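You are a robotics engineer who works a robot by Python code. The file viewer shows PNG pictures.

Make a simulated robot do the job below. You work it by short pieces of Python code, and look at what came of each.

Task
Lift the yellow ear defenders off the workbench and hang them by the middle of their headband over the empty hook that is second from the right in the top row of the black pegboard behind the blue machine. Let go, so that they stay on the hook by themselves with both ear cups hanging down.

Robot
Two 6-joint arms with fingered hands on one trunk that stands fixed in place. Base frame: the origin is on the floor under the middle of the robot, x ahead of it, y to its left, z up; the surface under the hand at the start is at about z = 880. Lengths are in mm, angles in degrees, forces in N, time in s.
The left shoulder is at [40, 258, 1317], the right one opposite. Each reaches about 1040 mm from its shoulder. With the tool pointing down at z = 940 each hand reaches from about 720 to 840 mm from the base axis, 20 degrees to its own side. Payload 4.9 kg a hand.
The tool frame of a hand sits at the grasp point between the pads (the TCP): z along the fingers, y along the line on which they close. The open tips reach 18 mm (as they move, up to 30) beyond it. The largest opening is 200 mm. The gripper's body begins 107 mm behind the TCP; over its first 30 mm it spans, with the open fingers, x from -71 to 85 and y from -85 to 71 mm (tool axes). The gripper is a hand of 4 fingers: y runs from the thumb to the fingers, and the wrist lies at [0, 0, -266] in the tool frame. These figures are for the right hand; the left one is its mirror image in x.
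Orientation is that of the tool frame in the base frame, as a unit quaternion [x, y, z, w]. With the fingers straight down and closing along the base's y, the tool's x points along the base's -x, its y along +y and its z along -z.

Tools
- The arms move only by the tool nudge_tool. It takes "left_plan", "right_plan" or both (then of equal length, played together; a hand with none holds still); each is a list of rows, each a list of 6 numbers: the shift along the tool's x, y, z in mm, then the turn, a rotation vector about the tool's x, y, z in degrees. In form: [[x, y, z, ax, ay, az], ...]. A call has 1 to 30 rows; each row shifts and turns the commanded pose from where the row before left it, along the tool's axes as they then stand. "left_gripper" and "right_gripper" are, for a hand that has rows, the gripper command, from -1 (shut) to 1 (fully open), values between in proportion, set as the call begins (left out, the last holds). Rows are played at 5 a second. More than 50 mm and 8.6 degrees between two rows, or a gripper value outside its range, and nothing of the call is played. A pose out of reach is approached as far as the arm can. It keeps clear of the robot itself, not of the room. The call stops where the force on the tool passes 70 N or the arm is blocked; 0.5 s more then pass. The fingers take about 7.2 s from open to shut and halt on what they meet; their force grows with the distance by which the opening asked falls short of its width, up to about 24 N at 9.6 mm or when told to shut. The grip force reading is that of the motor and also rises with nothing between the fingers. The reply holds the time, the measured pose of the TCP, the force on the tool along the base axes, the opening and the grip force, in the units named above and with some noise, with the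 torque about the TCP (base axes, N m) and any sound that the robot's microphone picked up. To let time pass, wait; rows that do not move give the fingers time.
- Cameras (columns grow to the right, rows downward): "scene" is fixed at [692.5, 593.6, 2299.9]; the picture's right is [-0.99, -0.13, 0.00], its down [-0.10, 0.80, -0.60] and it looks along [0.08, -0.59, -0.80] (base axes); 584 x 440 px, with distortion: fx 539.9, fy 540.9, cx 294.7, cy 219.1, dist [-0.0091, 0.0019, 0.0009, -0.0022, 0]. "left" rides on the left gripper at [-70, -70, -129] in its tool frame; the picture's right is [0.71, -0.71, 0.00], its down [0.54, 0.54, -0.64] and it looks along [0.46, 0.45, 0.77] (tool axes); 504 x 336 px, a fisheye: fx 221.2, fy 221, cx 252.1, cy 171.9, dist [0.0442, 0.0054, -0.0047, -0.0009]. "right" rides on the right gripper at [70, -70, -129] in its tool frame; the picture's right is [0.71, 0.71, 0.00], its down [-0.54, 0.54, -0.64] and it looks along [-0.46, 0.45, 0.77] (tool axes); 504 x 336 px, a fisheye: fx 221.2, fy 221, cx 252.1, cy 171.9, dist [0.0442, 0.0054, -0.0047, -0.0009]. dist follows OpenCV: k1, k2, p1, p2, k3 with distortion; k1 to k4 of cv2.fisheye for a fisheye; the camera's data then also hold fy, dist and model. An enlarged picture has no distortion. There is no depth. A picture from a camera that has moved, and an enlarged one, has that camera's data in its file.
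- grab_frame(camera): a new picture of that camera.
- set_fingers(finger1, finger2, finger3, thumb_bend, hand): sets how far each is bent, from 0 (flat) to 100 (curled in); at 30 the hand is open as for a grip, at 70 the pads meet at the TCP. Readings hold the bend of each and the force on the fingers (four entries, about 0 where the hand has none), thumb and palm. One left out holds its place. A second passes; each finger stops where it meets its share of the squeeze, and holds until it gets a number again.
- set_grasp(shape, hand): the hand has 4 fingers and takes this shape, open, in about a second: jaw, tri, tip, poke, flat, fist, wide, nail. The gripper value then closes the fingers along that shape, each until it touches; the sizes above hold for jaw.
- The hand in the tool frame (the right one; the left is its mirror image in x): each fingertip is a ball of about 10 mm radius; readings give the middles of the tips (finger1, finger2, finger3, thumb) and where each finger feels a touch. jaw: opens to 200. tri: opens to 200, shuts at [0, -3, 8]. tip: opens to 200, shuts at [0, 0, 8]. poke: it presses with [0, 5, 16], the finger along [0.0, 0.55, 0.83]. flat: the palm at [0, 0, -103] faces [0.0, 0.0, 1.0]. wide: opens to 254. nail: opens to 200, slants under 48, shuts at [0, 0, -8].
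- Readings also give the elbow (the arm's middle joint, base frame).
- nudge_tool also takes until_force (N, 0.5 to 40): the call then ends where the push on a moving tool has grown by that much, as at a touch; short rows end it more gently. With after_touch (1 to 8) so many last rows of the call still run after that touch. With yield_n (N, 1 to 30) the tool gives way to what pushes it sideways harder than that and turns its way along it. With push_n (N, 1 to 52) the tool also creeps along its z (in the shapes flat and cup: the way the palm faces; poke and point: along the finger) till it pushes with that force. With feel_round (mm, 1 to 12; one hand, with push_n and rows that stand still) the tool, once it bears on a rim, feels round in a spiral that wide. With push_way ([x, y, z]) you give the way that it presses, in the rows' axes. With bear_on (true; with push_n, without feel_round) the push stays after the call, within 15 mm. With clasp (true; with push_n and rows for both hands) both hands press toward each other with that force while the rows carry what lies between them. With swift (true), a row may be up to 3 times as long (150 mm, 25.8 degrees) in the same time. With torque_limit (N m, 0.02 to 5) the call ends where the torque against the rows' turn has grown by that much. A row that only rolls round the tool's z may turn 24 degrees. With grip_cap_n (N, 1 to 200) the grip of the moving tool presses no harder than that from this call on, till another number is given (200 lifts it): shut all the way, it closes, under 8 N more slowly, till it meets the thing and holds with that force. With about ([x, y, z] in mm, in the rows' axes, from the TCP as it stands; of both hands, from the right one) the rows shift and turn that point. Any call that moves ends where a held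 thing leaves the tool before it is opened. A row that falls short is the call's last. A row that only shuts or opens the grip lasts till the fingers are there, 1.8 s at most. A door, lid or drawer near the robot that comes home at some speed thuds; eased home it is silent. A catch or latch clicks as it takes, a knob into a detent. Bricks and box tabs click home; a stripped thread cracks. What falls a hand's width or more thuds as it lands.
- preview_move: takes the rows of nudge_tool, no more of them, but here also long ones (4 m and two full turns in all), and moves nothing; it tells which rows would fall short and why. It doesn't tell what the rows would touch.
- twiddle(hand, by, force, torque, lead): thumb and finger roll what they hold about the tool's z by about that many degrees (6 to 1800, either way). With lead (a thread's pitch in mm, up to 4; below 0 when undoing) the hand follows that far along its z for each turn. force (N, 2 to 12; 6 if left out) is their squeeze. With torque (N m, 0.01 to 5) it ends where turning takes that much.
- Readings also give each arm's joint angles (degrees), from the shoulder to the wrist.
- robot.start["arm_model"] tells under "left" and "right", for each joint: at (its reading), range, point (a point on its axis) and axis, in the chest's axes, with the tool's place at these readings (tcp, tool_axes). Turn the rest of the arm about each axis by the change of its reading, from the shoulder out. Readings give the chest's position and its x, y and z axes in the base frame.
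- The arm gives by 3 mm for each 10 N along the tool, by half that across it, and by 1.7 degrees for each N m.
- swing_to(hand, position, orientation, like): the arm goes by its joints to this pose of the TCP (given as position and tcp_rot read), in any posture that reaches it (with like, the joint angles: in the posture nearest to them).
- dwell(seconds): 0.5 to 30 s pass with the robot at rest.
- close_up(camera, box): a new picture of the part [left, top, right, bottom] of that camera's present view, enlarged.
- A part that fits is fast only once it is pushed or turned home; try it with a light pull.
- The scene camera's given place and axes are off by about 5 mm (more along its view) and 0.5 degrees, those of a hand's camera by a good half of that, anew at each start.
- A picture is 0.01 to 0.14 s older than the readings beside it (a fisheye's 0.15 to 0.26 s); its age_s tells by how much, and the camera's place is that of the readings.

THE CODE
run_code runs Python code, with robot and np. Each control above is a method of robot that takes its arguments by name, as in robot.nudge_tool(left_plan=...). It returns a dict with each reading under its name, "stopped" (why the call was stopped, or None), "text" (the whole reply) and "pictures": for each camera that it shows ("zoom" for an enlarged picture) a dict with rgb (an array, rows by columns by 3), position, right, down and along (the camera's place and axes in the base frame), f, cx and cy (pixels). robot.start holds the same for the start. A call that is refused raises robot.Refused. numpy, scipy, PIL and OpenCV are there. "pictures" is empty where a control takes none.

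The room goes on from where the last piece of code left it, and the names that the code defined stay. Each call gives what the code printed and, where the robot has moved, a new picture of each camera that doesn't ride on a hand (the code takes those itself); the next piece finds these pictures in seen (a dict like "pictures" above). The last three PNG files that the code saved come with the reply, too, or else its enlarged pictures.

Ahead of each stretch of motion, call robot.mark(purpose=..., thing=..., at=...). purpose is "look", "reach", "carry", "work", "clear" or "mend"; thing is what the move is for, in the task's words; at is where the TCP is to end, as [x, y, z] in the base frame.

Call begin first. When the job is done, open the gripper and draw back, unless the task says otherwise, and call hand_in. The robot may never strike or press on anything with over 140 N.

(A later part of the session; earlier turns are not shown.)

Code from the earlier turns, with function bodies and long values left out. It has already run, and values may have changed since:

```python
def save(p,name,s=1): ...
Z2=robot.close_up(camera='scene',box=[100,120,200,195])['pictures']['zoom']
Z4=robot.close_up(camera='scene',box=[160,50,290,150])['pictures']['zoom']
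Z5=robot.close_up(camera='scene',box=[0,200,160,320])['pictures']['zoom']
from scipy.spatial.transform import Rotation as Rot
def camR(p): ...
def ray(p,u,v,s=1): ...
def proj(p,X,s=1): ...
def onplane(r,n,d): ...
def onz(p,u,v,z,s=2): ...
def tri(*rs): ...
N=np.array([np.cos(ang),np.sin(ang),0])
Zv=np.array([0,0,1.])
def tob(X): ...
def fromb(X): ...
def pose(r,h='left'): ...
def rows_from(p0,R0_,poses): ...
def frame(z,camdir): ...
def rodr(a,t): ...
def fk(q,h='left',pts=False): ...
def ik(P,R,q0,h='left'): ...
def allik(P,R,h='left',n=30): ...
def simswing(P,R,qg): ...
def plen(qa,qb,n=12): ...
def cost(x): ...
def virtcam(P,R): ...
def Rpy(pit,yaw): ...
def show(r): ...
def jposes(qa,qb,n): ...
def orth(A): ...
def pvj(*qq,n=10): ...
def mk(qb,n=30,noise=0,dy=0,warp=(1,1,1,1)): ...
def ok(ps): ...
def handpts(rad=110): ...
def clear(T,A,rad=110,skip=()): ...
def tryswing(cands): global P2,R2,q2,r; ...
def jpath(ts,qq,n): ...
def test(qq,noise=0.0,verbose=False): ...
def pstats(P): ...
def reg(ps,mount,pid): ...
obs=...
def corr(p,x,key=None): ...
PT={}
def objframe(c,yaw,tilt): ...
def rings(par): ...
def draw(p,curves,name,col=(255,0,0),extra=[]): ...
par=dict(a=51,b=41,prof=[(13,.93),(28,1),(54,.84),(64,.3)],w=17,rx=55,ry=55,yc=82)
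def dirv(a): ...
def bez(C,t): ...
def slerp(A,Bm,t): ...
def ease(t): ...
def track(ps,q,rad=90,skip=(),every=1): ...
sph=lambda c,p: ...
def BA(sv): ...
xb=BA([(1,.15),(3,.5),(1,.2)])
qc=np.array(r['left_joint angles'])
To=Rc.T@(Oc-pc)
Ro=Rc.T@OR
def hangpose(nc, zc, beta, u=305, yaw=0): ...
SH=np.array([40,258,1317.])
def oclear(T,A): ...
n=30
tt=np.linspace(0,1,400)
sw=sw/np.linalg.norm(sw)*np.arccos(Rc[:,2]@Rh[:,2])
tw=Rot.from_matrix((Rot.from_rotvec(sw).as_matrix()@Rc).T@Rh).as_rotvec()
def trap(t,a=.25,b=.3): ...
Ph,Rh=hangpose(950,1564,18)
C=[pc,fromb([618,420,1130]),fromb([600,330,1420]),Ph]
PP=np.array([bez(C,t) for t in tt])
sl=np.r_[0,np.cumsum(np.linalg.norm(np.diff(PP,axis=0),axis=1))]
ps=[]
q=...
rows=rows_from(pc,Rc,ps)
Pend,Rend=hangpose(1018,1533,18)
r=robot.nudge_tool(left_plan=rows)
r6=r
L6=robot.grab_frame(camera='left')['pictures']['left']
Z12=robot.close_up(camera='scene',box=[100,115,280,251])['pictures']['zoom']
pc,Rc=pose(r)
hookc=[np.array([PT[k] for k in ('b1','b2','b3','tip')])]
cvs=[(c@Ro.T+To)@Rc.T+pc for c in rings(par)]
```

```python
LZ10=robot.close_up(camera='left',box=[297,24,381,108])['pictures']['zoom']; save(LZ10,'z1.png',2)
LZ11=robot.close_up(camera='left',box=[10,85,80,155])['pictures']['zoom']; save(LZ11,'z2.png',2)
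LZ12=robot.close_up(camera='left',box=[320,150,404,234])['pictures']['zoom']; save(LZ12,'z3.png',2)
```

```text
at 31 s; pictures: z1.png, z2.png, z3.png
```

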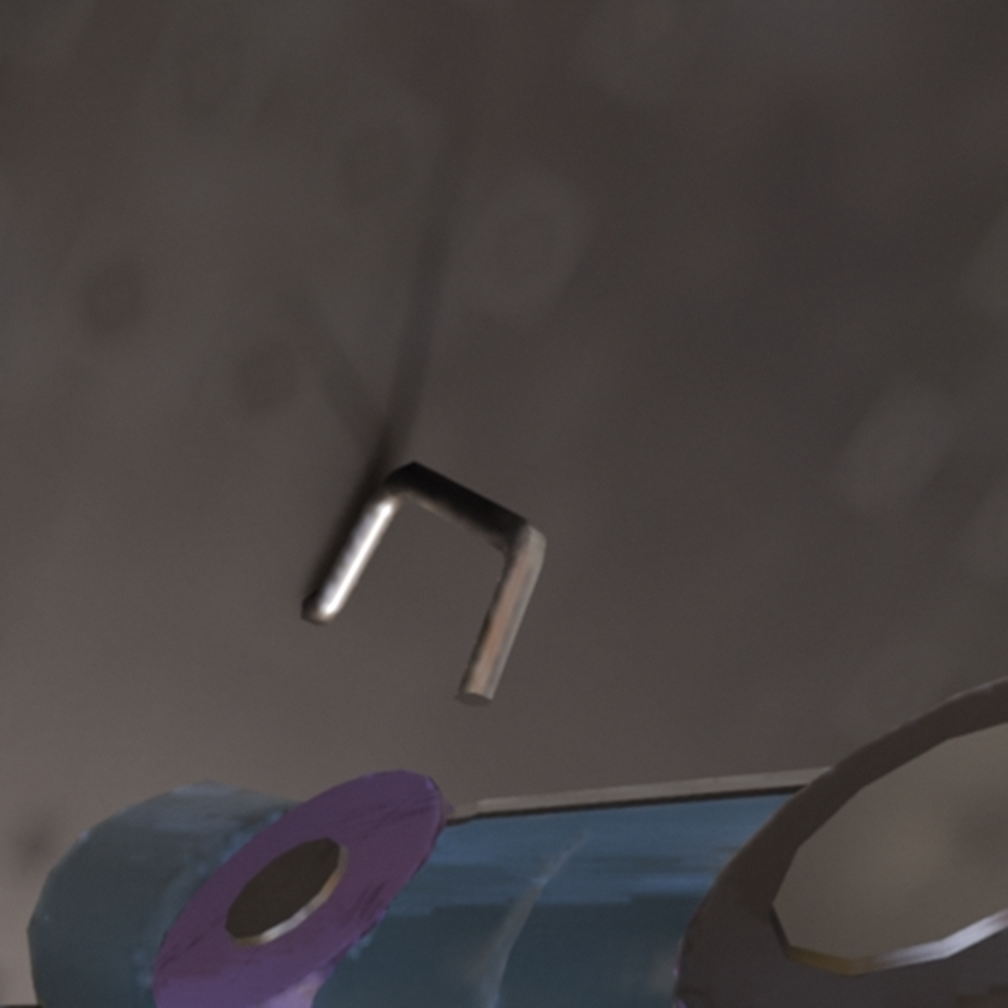

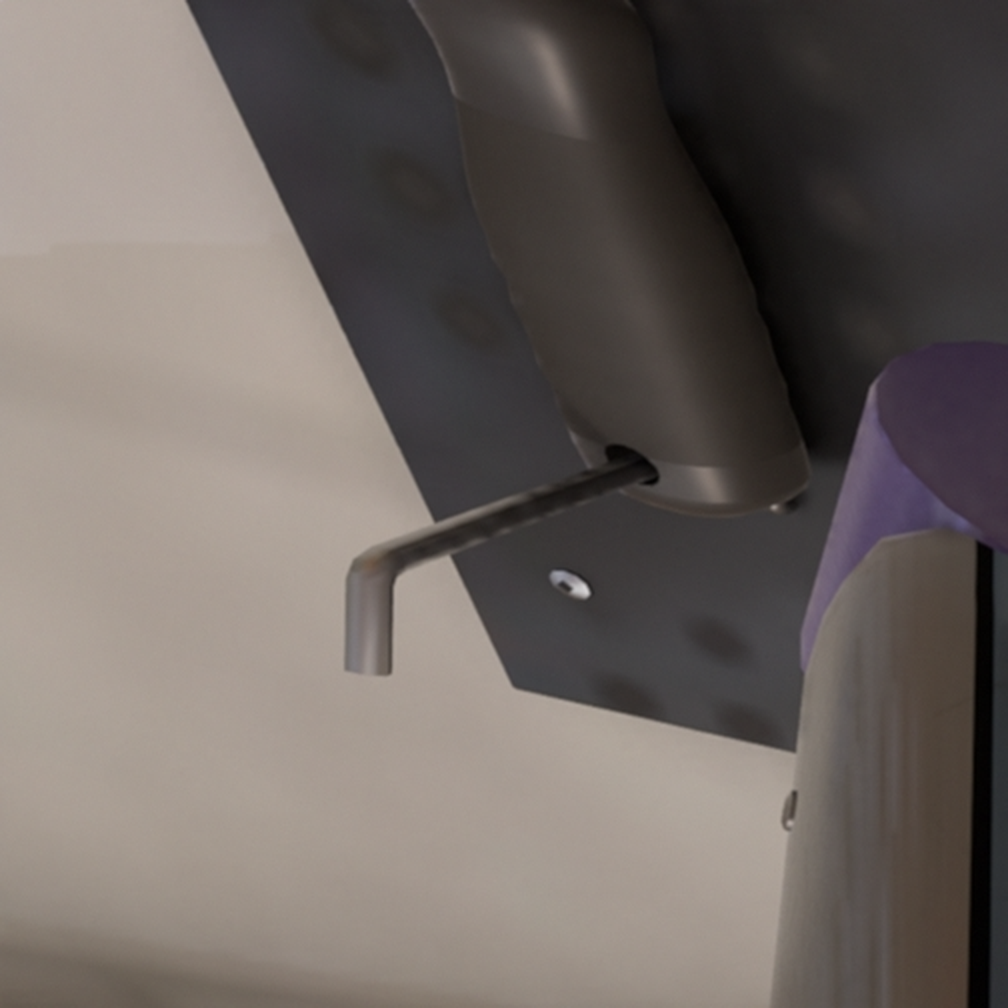

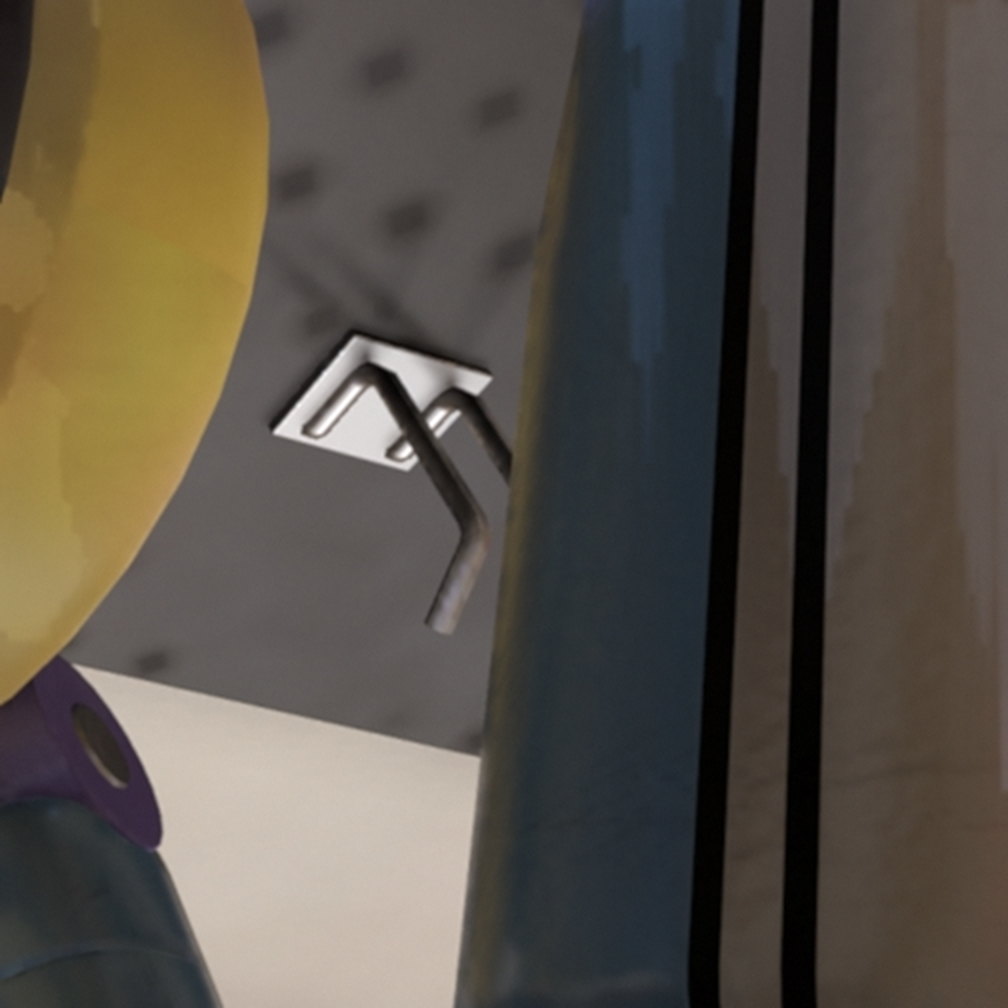

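```python
reg([L6,LZ10,LZ11,LZ12],'l',4); reg([Z12],'s',None)
obs['lowtip']=[(Z5,1008,346),(LZ10,474,699)]; obs['lowb2']=[(Z5,882,314),(LZ10,402,478)]
obs['h1tip']=[(Z4,734,260),(LZ11,368,672)]; obs['h1b3']=[(Z4,708,307),(LZ11,371,566)]
obs['dtip']=[(Z5,373,446),(LZ12,439,628)]; obs['dcor']=[(Z5,209,321),(LZ12,274,432)]
t6=np.array(r6['left_fingertips'])@Rc.T+pc; print(proj(corr(Z12,xb),t6,2))
xb=BA([(1,.15),(3,.5),(1,.2),(1.5,.25)]); print(xb.reshape(-1,6))
for k,o in obs.items():
    X,e=tri(*[ray(corr(p,xb),u,v,2) for p,u,v in o]); PT[k]=X
    if k in('b1','b2','b3','tip','lowtip','lowb2','h1tip','h1b3','dtip','dcor'): print(k,tob(X),e)
band=lambda p,R,z=0: tob((np.array([0,135.5,z])@Ro.T+To)@R.T+p)
print('band now',band(pc,Rc),band(pc,Rc,-17),band(pc,Rc,17))
```

```text
[[787.68 537.71]
 [674.35 451.76]
 [538.73 717.99]
 [661.57 781.78]]
[[-10.81  -1.29  -8.24  -0.01   0.4   -0.06]
 [ -0.9    0.21  -3.12  -0.05  -0.16   0.11]
 [  1.25  -0.62   5.22  -0.03   0.04   0.16]
 [ -0.03  -0.24   0.08   0.09   0.01  -0.08]
 [  0.79   0.19  -0.65  -0.38  -0.11   0.1 ]
 [  0.05   0.05   0.51  -0.16   0.09   0.15]
 [  0.41   0.03  -0.26   0.05  -0.08   0.14]]
b1 [1074.93  305.34 1541.7 ] [0.1, 0.1]
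b2 [1073.1   305.02 1522.8 ] [0.2, 0.2]
b3 [ 995.67  304.92 1525.5 ] [0.2, 0.2]
tip [ 986.46  305.25 1544.45] [0.3, 0.3]
lowtip [1024.33  405.21 1361.5 ] [0.1, 0.1]
lowb2 [1076.59  404.94 1341.06] [0.1, 0.1]
h1tip [ 988.16   22.45 1539.82] [0.2, 0.2]
h1b3 [ 996.73   22.62 1522.05] [0.2, 0.2]
dtip [1024.5   572.41 1541.07] [0.0, 0.0]
dcor [1080.14  565.35 1543.63] [0.1, 0.1]
band now [ 951.85  305.27 1564.57] [ 967.98  305.17 1559.21] [ 935.72  305.36 1569.93]
at 31 s; pictures: none, as the robot has not moved
```

```python
Pend,Rend=hangpose(1018,1532,17.8,u=305)
print(np.linalg.norm(Pend-266*Rend[:,2]-SH))
C=[pc,pc+N*45-Zv*2,Pend+Zv*24-N*3,Pend]
n=12
ps=[(bez(C,ease(t)),slerp(Rc,Rend,t)) for t in np.linspace(0,1,n+1)[1:]]
for p,A in ps: print(band(p,A,-17).round(1),band(p,A,17).round(1),np.linalg.norm(p-266*A[:,2]-SH).round(1))
rows=rows_from(pc,Rc,ps)
pv=robot.preview_move(left_plan=rows)['text']; print(pv)
if pv.startswith('every'):
    robot.mark(purpose='carry',thing='yellow ear defenders',at=[float(v) for v in Pend.round()])
    r=robot.nudge_tool(left_plan=rows+[[0]*6]*3,until_force=3); show(r); r7=r
    L7=robot.grab_frame(camera='left')['pictures']['left']
    Z13=robot.close_up(camera='scene',box=[90,115,240,229])['pictures']['zoom']
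    LZ13=robot.close_up(camera='left',box=[180,160,280,260])['pictures']['zoom']
    pc,Rc=pose(r); print('band',band(pc,Rc,-17),band(pc,Rc,17))
    save(L7,'l.png',2); save(Z13,'z1.png',2); save(LZ13,'z2.png',2)
```

```text
772.3915084833209
[ 970.5  305.2 1559.1] [ 938.2  305.4 1569.8] 714.4
[ 977.4  305.3 1558.8] [ 945.1  305.4 1569.4] 721.1
[ 986.9  305.3 1558. ] [ 954.6  305.4 1568.7] 730.4
[ 997.6  305.3 1556.6] [ 965.3  305.4 1567.3] 740.6
[1007.9  305.2 1554.4] [ 975.6  305.3 1565. ] 750.4
[1016.8  305.1 1551.3] [ 984.5  305.2 1561.8] 758.7
[1023.9  305.  1547.1] [ 991.5  305.1 1557.6] 764.9
[1028.8  304.9 1542.1] [ 996.5  305.  1552.6] 769.0
[1031.9  304.9 1536.7] [ 999.5  304.9 1547.2] 771.3
[1033.5  304.9 1531.8] [1001.1  304.9 1542.2] 772.2
[1034.1  304.9 1528.2] [1001.7  305.  1538.6] 772.4
[1034.2  305.  1526.8] [1001.8  305.  1537.2] 772.4
every row is in reach
left fingertips at the last pose, as now bent (base frame): [[1008.0, -126.0, 1375.0], [1024.0, -88.0, 1459.0], [1049.0, -3.0, 1432.0], [1033.0, -40.0, 1351.0]]
stopped None
time_s: 35.5
left_position: [1020.4, -60.8, 1404.1]
left_tcp_rot: [0.661, 0.3, 0.512, 0.46]
left_force: [0.6, 0.0, -3.1]
left_mean force: [0.16, 0.05, -1.97]
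left_moment: [-0.01, 0.01, -0.01]
left_opening: 106.3
left_grasp_force: 17.6
left_shape: jaw
left_bend: [45.0, 50.0, 46.0, 50.0]
left_finger forces: [16.2, 17.1, 17.3, 0.0, 12.0, 0.0]
left_fingertips: [[-72.1, -0.1, 7.7], [0.1, 60.5, 8.3], [70.0, 0.5, 7.4], [-0.1, -57.9, 8.1]]
left_touch: [[-65.8, 1.6, 6.3], [-2.3, 53.9, 7.8], [64.0, -0.3, 6.9], [1.8, -52.4, 3.8]]
left_joint angles: [89.2, -18.2, 0.0, 16.0, 3.1, -21.0, -16.5]
left_elbow: [394.6, 140.0, 1344.7]
left joints allow a turn about the tool's z of: [150.0, -190.0]
bench [ 975.49  305.51 1404.1 ]
band [1033.93  305.57 1525.88] [1001.57  305.53 1536.29]
at 36 s; pictures: scene, l.png, z1.png, z2.png
```

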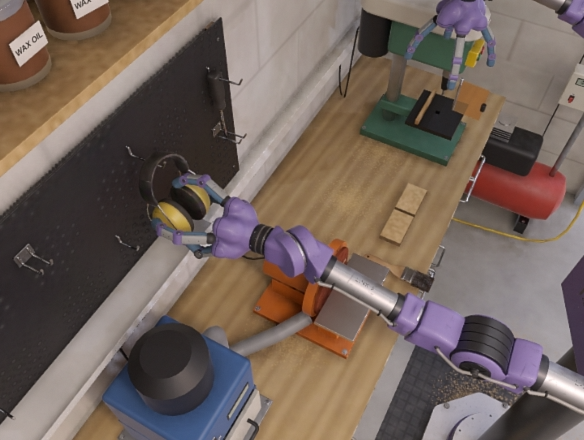

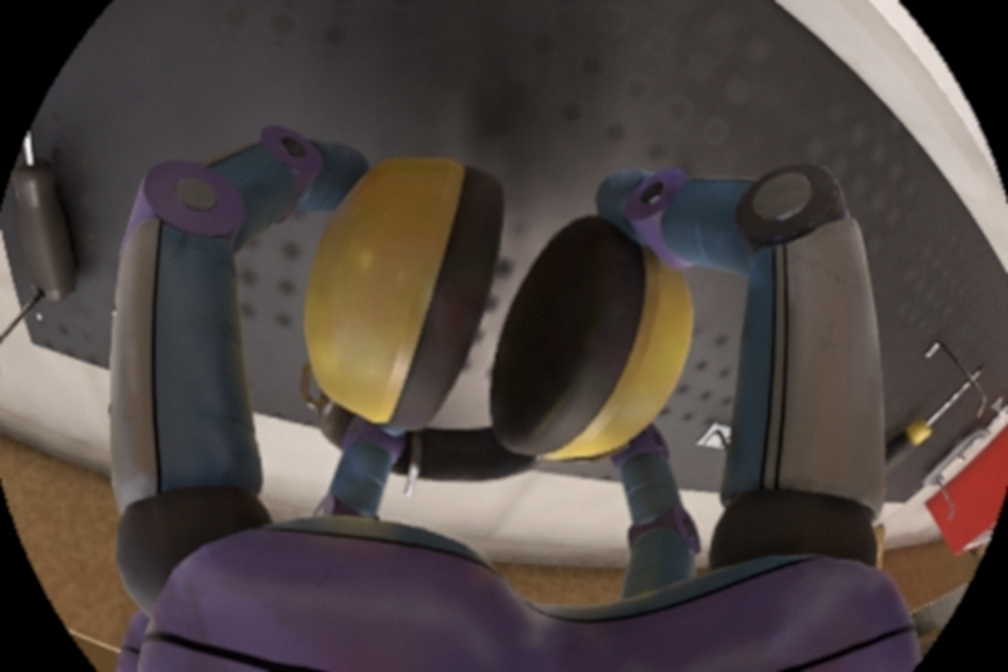

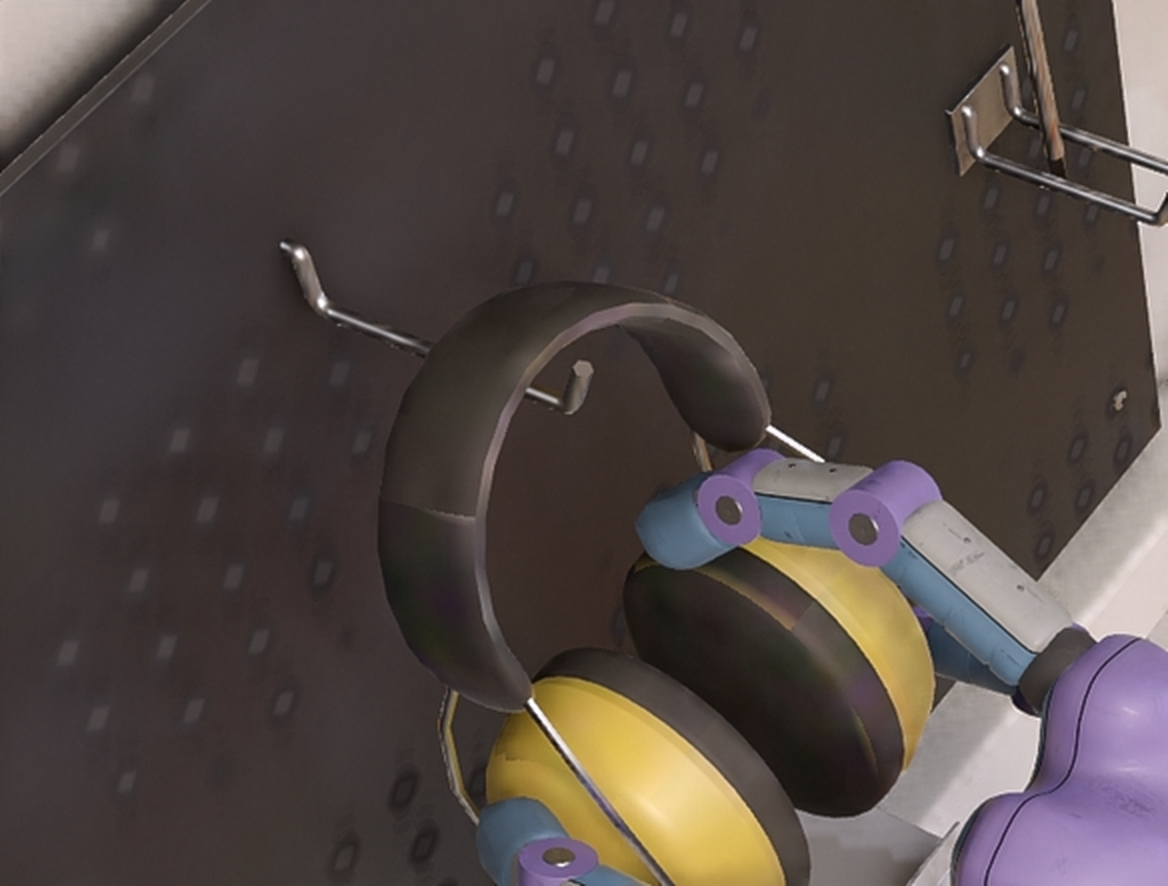

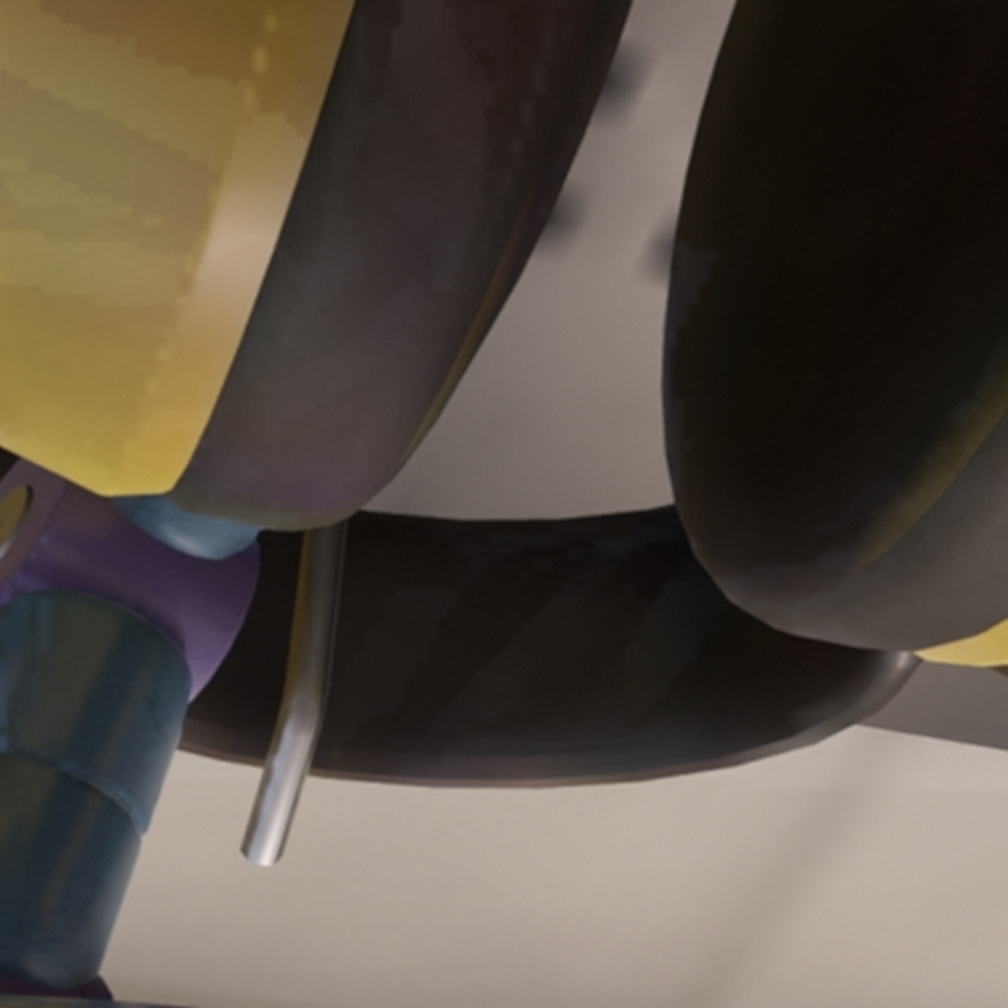

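```python
c13=corr(LZ13,xb,('l',None))
X,e=tri(ray(corr(Z2,xb),758,501,2),ray(c13,261,858,2)); print('tip',tob(X),e)
print('band mid in picture',proj(c13,[fromb(band(pc,Rc,-17)),fromb(band(pc,Rc,17))],2))
d=Rc.T@(-Zv*1.0)
r=robot.nudge_tool(left_plan=[[float(v) for v in d]+[0,0,0]]*5,until_force=1.6); show(r)
r=robot.dwell(seconds=0.5); print(r['left_mean force'],tob(r['left_position']))
pc,Rc=pose(r); print('band',band(pc,Rc,-17),band(pc,Rc,17))
Z13=robot.close_up(camera='scene',box=[90,115,240,229])['pictures']['zoom']; save(Z13,'z1.png',2)
```

```text
tip [ 988.49  302.35 1541.6 ] [1.2, 1.2]
band mid in picture [[358.28 479.19]
 [318.18 737.01]]
stopped stopped in row 5 (left hand): the force on the tool changed by as much as was asked; the commanded pose now lies on the row's line, as far along as the tool got
time_s: 37.1
left_position: [1022.1, -61.6, 1400.4]
left_tcp_rot: [0.659, 0.3, 0.513, 0.461]
left_force: [0.0, 0.1, -1.4]
left_moment: [-0.04, -0.08, -0.01]
left_opening: 106.2
left_grasp_force: 18.0
left_shape: jaw
left_bend: [45.0, 50.0, 46.0, 50.0]
left_finger forces: [15.8, 17.7, 17.1, 0.1, 10.8, 0.1]
left_fingertips: [[-72.1, 0.2, 8.6], [0.1, 60.5, 8.3], [70.2, 1.2, 7.5], [-0.1, -57.6, 7.7]]
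left_touch: [[-64.8, 1.0, 6.9], [-1.9, 54.3, 7.7], [64.3, 1.1, 7.1], [2.2, -52.5, 2.8]]
left_joint angles: [89.5, -18.2, 0.0, 15.0, 2.7, -20.0, -16.5]
left_elbow: [395.0, 138.9, 1347.3]
left joints allow a turn about the tool's z of: [150.0, -190.0]
stopped in row 5 (left hand): the force on the tool changed by as much as was asked; the commanded pose now lies on the row's line, as far along as the tool got
bench [ 977.36  305.37 1400.4 ]
[0.1, 0.69, -0.19] [ 977.36  305.37 1400.4 ]
band [1035.24  305.61 1522.45] [1002.83  305.55 1532.71]
at 38 s; pictures: scene, z1.png
```

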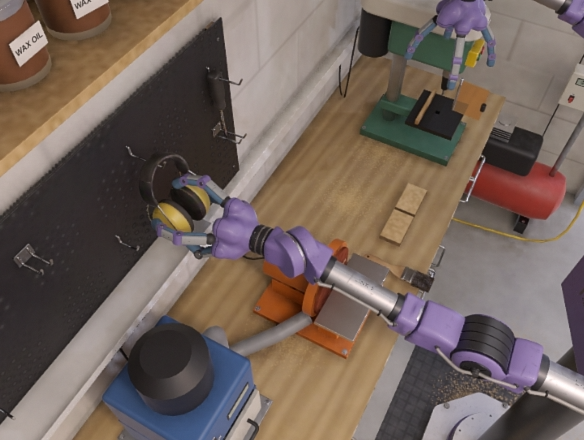

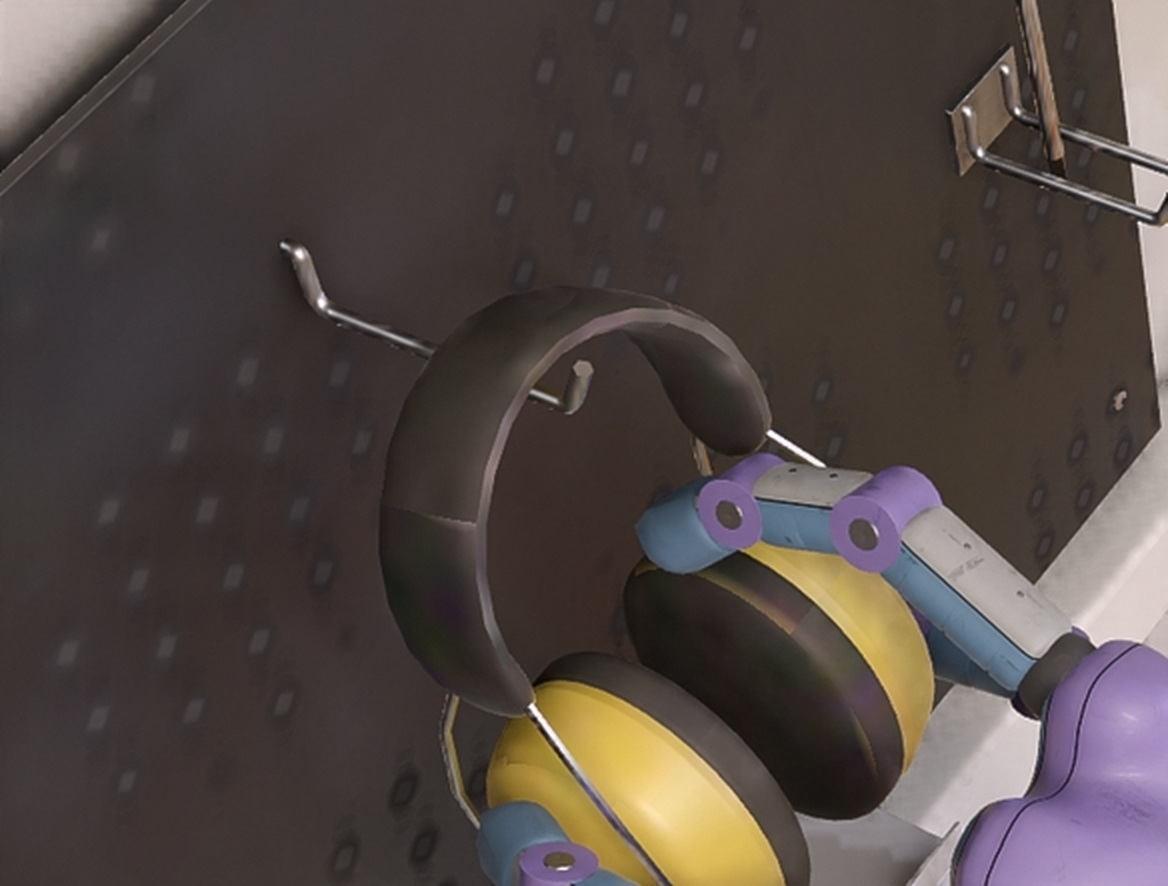

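```python
Pret=fromb([790,355,1395])
robot.mark(purpose='clear',thing='yellow ear defenders',at=[float(v) for v in Pret.round()])
r=robot.nudge_tool(left_plan=[[0]*6]*6,left_gripper=0.5); show(r)
L8=robot.grab_frame(camera='left')['pictures']['left']; save(L8,'l.png',2)
Z14=robot.close_up(camera='scene',box=[80,125,260,261])['pictures']['zoom']; save(Z14,'z1.png',2)
```

```text
stopped None
time_s: 39.8
left_position: [1021.9, -61.7, 1400.7]
left_tcp_rot: [0.66, 0.3, 0.513, 0.46]
left_force: [0.4, 0.6, 0.4]
left_mean force: [0.09, 0.1, -0.34]
left_moment: [0.02, 0.0, 0.0]
left_opening: 152.4
left_grasp_force: 0.1
left_shape: jaw
left_bend: [40.0, 40.0, 40.0, 39.0]
left_finger forces: [0.0, 0.0, 0.1, 0.0, 0.1, 0.1]
left_fingertips: [[-85.1, 1.4, 7.9], [0.1, 84.9, 9.1], [85.2, 0.5, 8.4], [0.2, -84.2, 8.8]]
left_joint angles: [89.6, -18.2, 0.0, 14.9, 2.8, -20.2, -16.5]
left_elbow: [395.0, 138.9, 1347.3]
left joints allow a turn about the tool's z of: [150.0, -190.0]
bench [ 977.21  305.21 1400.7 ]
at 40 s; pictures: scene, l.png, z1.png
```

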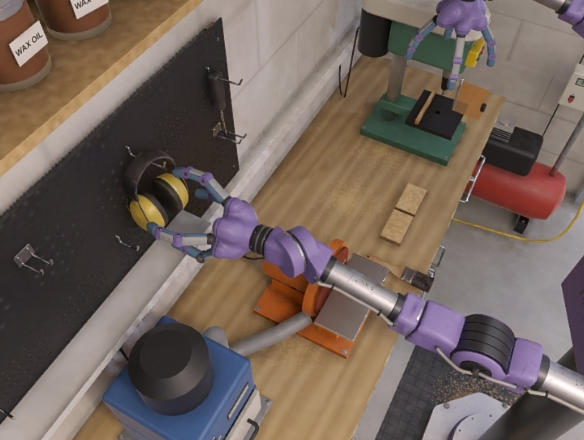

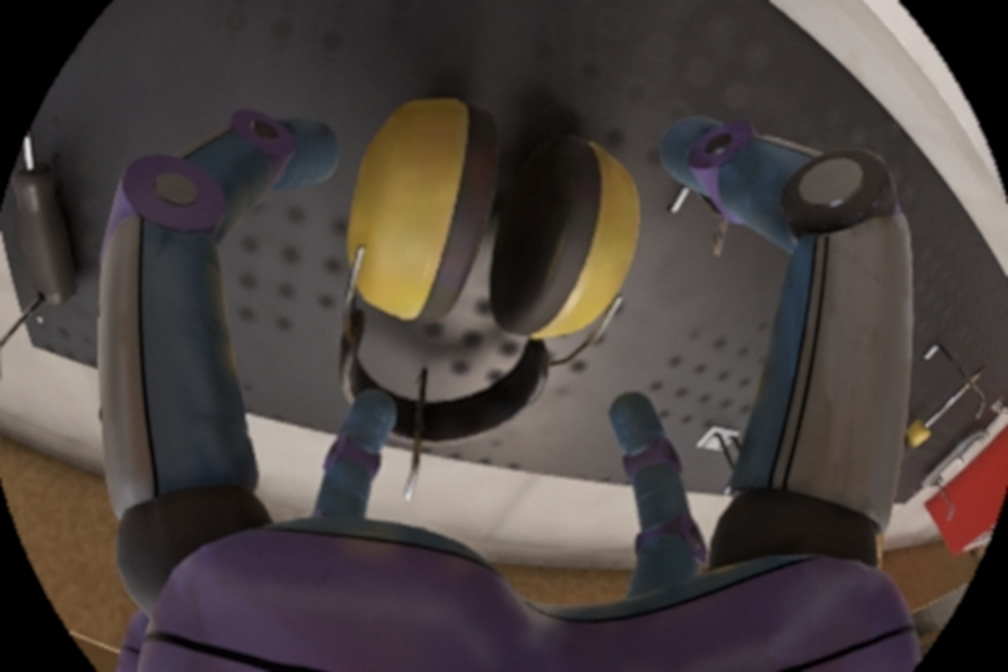

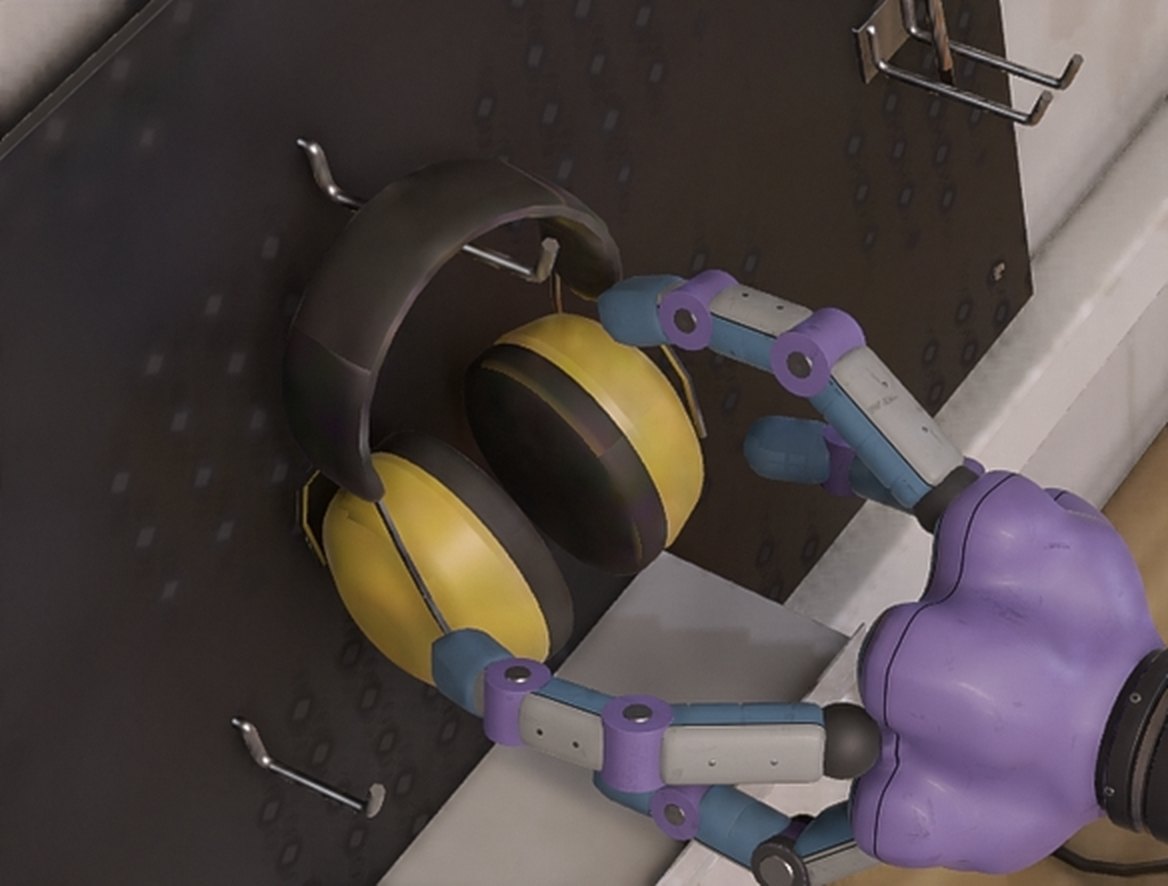

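```python
pc,Rc=pose(r); qc=np.array(r['left_joint angles'])
Rret=Rot.from_euler('z',-10,degrees=True).as_matrix()@Rc
n=11
ps=[(bez([pc,pc-N*80,Pret],ease(t)),slerp(Rc,Rret,ease(t))) for t in np.linspace(0,1,n+1)[1:]]
track(ps,qc,110)
rows=rows_from(pc,Rc,ps); pv=robot.preview_move(left_plan=rows)['text']; print(pv)
if pv.startswith('every'):
    r=robot.nudge_tool(left_plan=rows,left_gripper=1); show(r)
    L9=robot.grab_frame(camera='left')['pictures']['left']; save(L9,'l.png',2)
    c=proj(L9,fromb([1038,304,1440]))[0]
    LZ14=robot.close_up(camera='left',box=[int(c[0]-70),max(0,int(c[1]-75)),int(c[0]+70),int(c[1]+70)])['pictures']['zoom']; save(LZ14,'z2.png',2)
    Z15=robot.close_up(camera='scene',box=[80,125,260,261])['pictures']['zoom']; save(Z15,'z1.png',2)
```

```text
0 [ 973.  305. 1401.] [ 86. -18.   0.  22.   4. -24. -17.] 0.0 (113, 'motor')
1 [ 963.  306. 1401.] [ 80. -18.   0.  32.   7. -30. -19.] 0.0 (110, 'motor')
2 [ 947.  307. 1401.] [ 75. -19.   0.  42.  11. -36. -21.] 0.0 (106, 'motor')
3 [ 927.  310. 1400.] [ 70. -18.   0.  51.  15. -41. -23.] 0.0 (103, 'motor')
4 [ 903.  314. 1400.] [ 66. -18.   0.  60.  20. -47. -24.] 0.0 (98, 'motor')
5 [ 878.  321. 1399.] [ 62. -17.   0.  67.  24. -53. -25.] 0.0 (92, 'motor')
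6 [ 852.  330. 1398.] [ 59. -16.   0.  74.  29. -58. -26.] 0.0 (84, 'motor')
7 [ 828.  338. 1397.] [ 56. -15.   0.  80.  33. -62. -26.] 0.0 (75, 'motor')
8 [ 808.  347. 1396.] [ 54. -13.   0.  84.  36. -65. -25.] 0.0 (67, 'motor')
9 [ 795.  353. 1395.] [ 53. -12.   0.  87.  39. -67. -25.] 0.0 (61, 'motor')
10 [ 790.  355. 1395.] [ 53. -12.   0.  88.  40. -68. -25.] 0.0 (59, 'motor')
every row is in reach
left fingertips at the last pose, as now bent (base frame): [[834.0, -20.0, 1362.0], [859.0, 16.0, 1473.0], [908.0, 116.0, 1430.0], [884.0, 80.0, 1318.0]]
stopped None
time_s: 43.3
left_position: [862.8, 51.2, 1394.9]
left_tcp_rot: [0.681, 0.24, 0.475, 0.503]
left_force: [-0.1, -0.2, 0.5]
left_moment: [0.02, 0.0, 0.03]
left_opening: 199.6
left_grasp_force: 0.0
left_shape: jaw
left_bend: [30.0, 30.0, 30.0, 30.0]
left_finger forces: [0.1, 0.1, 0.1, 0.1, 0.0, 0.1]
left_fingertips: [[-110.0, 0.1, 8.0], [0.8, 109.2, 8.1], [109.5, 0.3, 7.8], [-0.1, -110.0, 8.5]]
left_joint angles: [52.5, -11.8, 0.0, 88.0, 39.2, -67.8, -25.1]
left_elbow: [348.3, 181.2, 1122.3]
left joints allow a turn about the tool's z of: [140.0, -190.0]
bench [ 788.39  354.25 1394.9 ]
at 43 s; pictures: scene, l.png, z2.png, z1.png
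```

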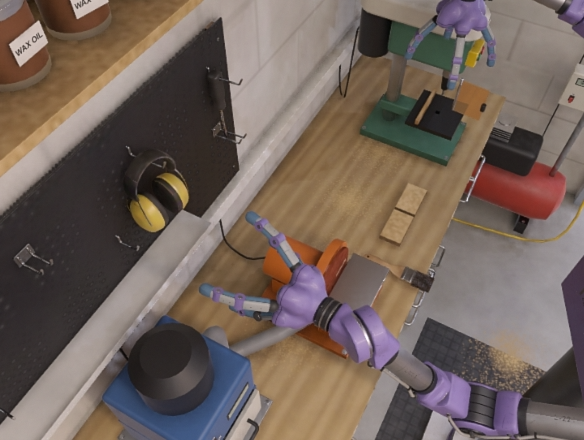

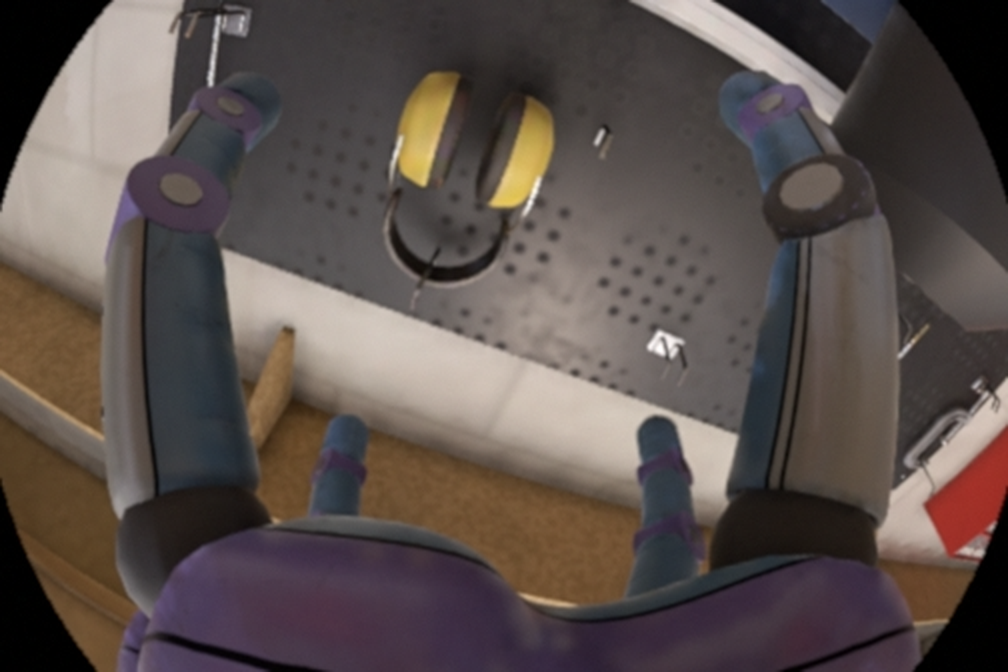

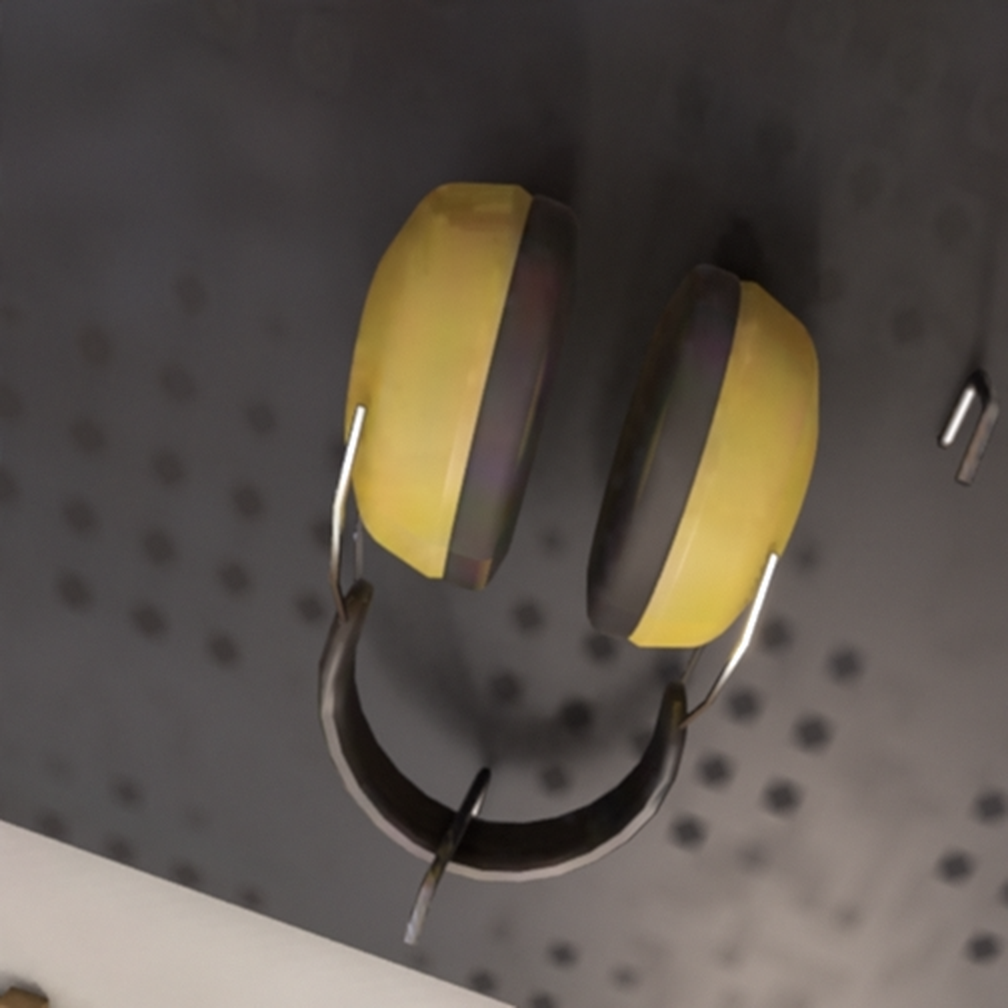

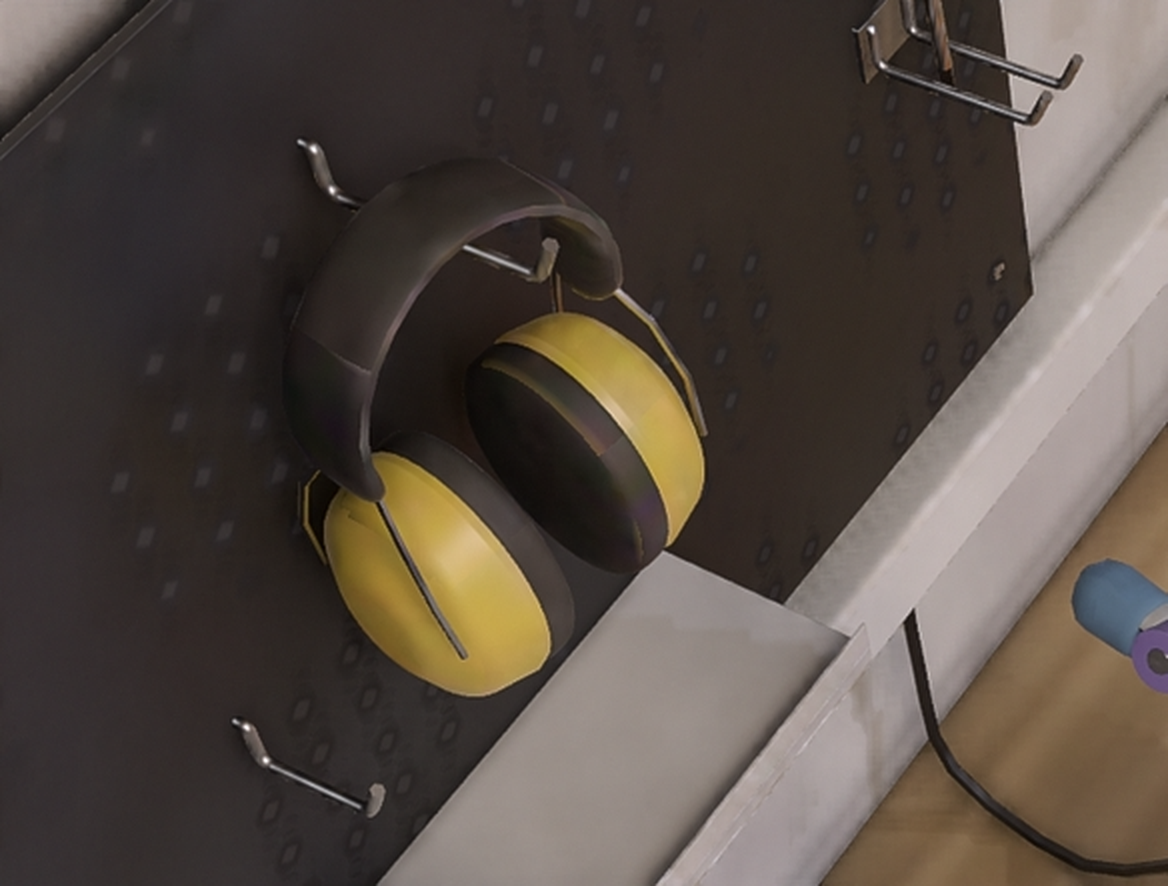

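```python
a=corr(Z15,xb,('s',None)); b=corr(LZ14,xb,('l',None))
for nm,u,v in [('left pivot',(464,657),(774,556)),('right pivot',(704,434),(360,407)),('left end',(381,500),(685,723)),('right end',(617,291),(344,617)),('hook tip',(551,245),(410,941))]:
    X,e=tri(ray(a,*u,2),ray(b,*v,2)); print(nm,tob(X),e)
r=robot.dwell(seconds=2)
Z16=robot.close_up(camera='scene',box=[80,125,260,261])['pictures']['zoom']; save(Z16,'z1.png',2)
print([l for l in r['text'].split('\n') if 'sound' in l or 'heard' in l])
```

```text
left pivot [1011.83  364.58 1394.12] [0.3, 0.3]
right pivot [ 995.48  252.88 1396.68] [0.5, 0.5]
left end [1032.05  359.74 1456.11] [0.8, 0.8]
right end [1016.75  255.09 1458.9 ] [0.2, 0.2]
hook tip [ 989.27  302.92 1540.69] [0.1, 0.1]
[]
at 45 s; pictures: scene, z1.png
```

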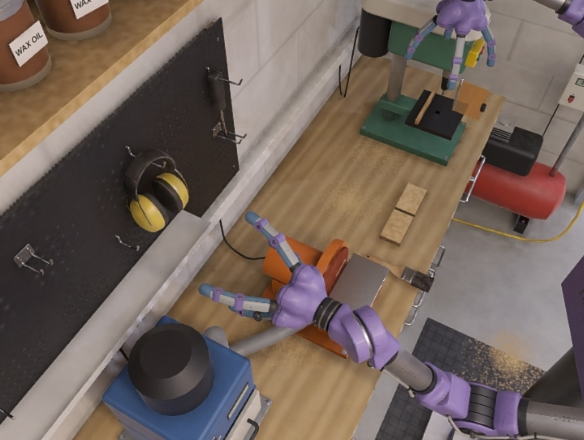

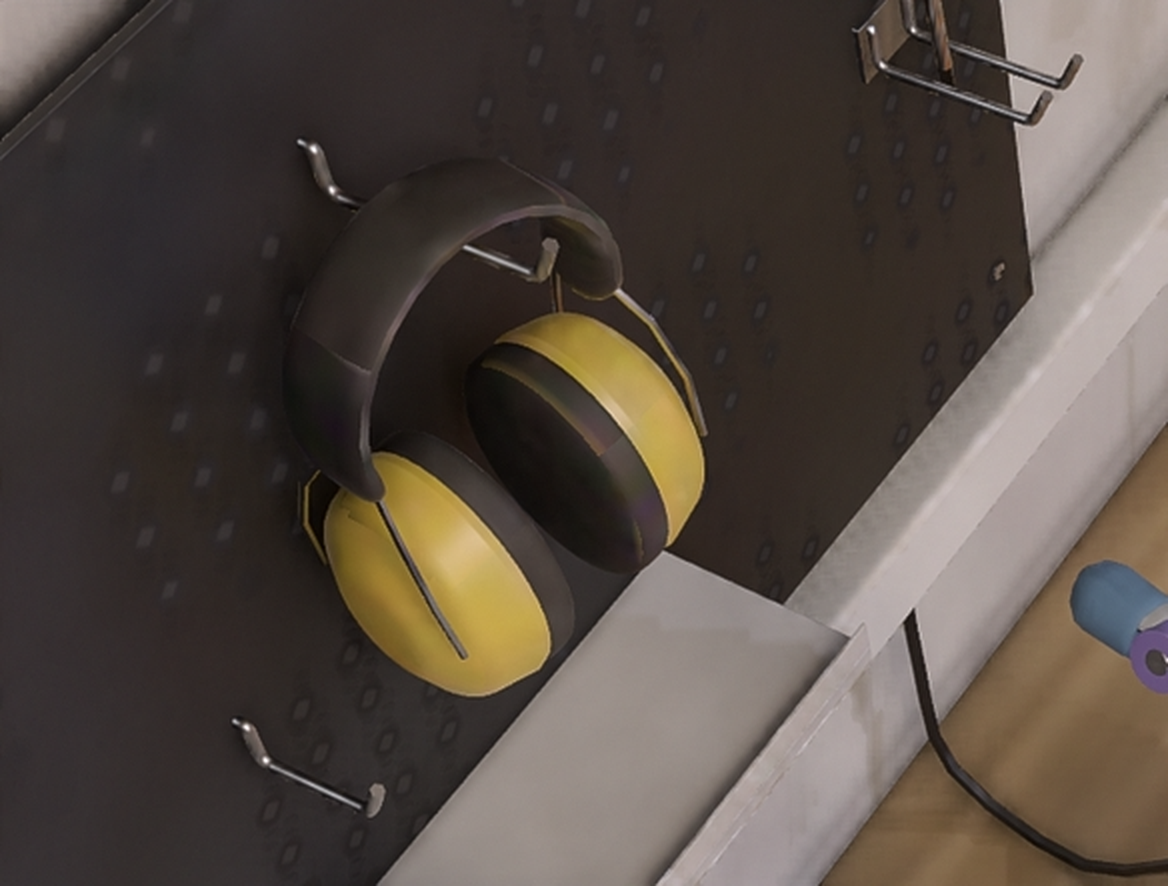

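Request:
hand_in()

```text
Handed in.
```

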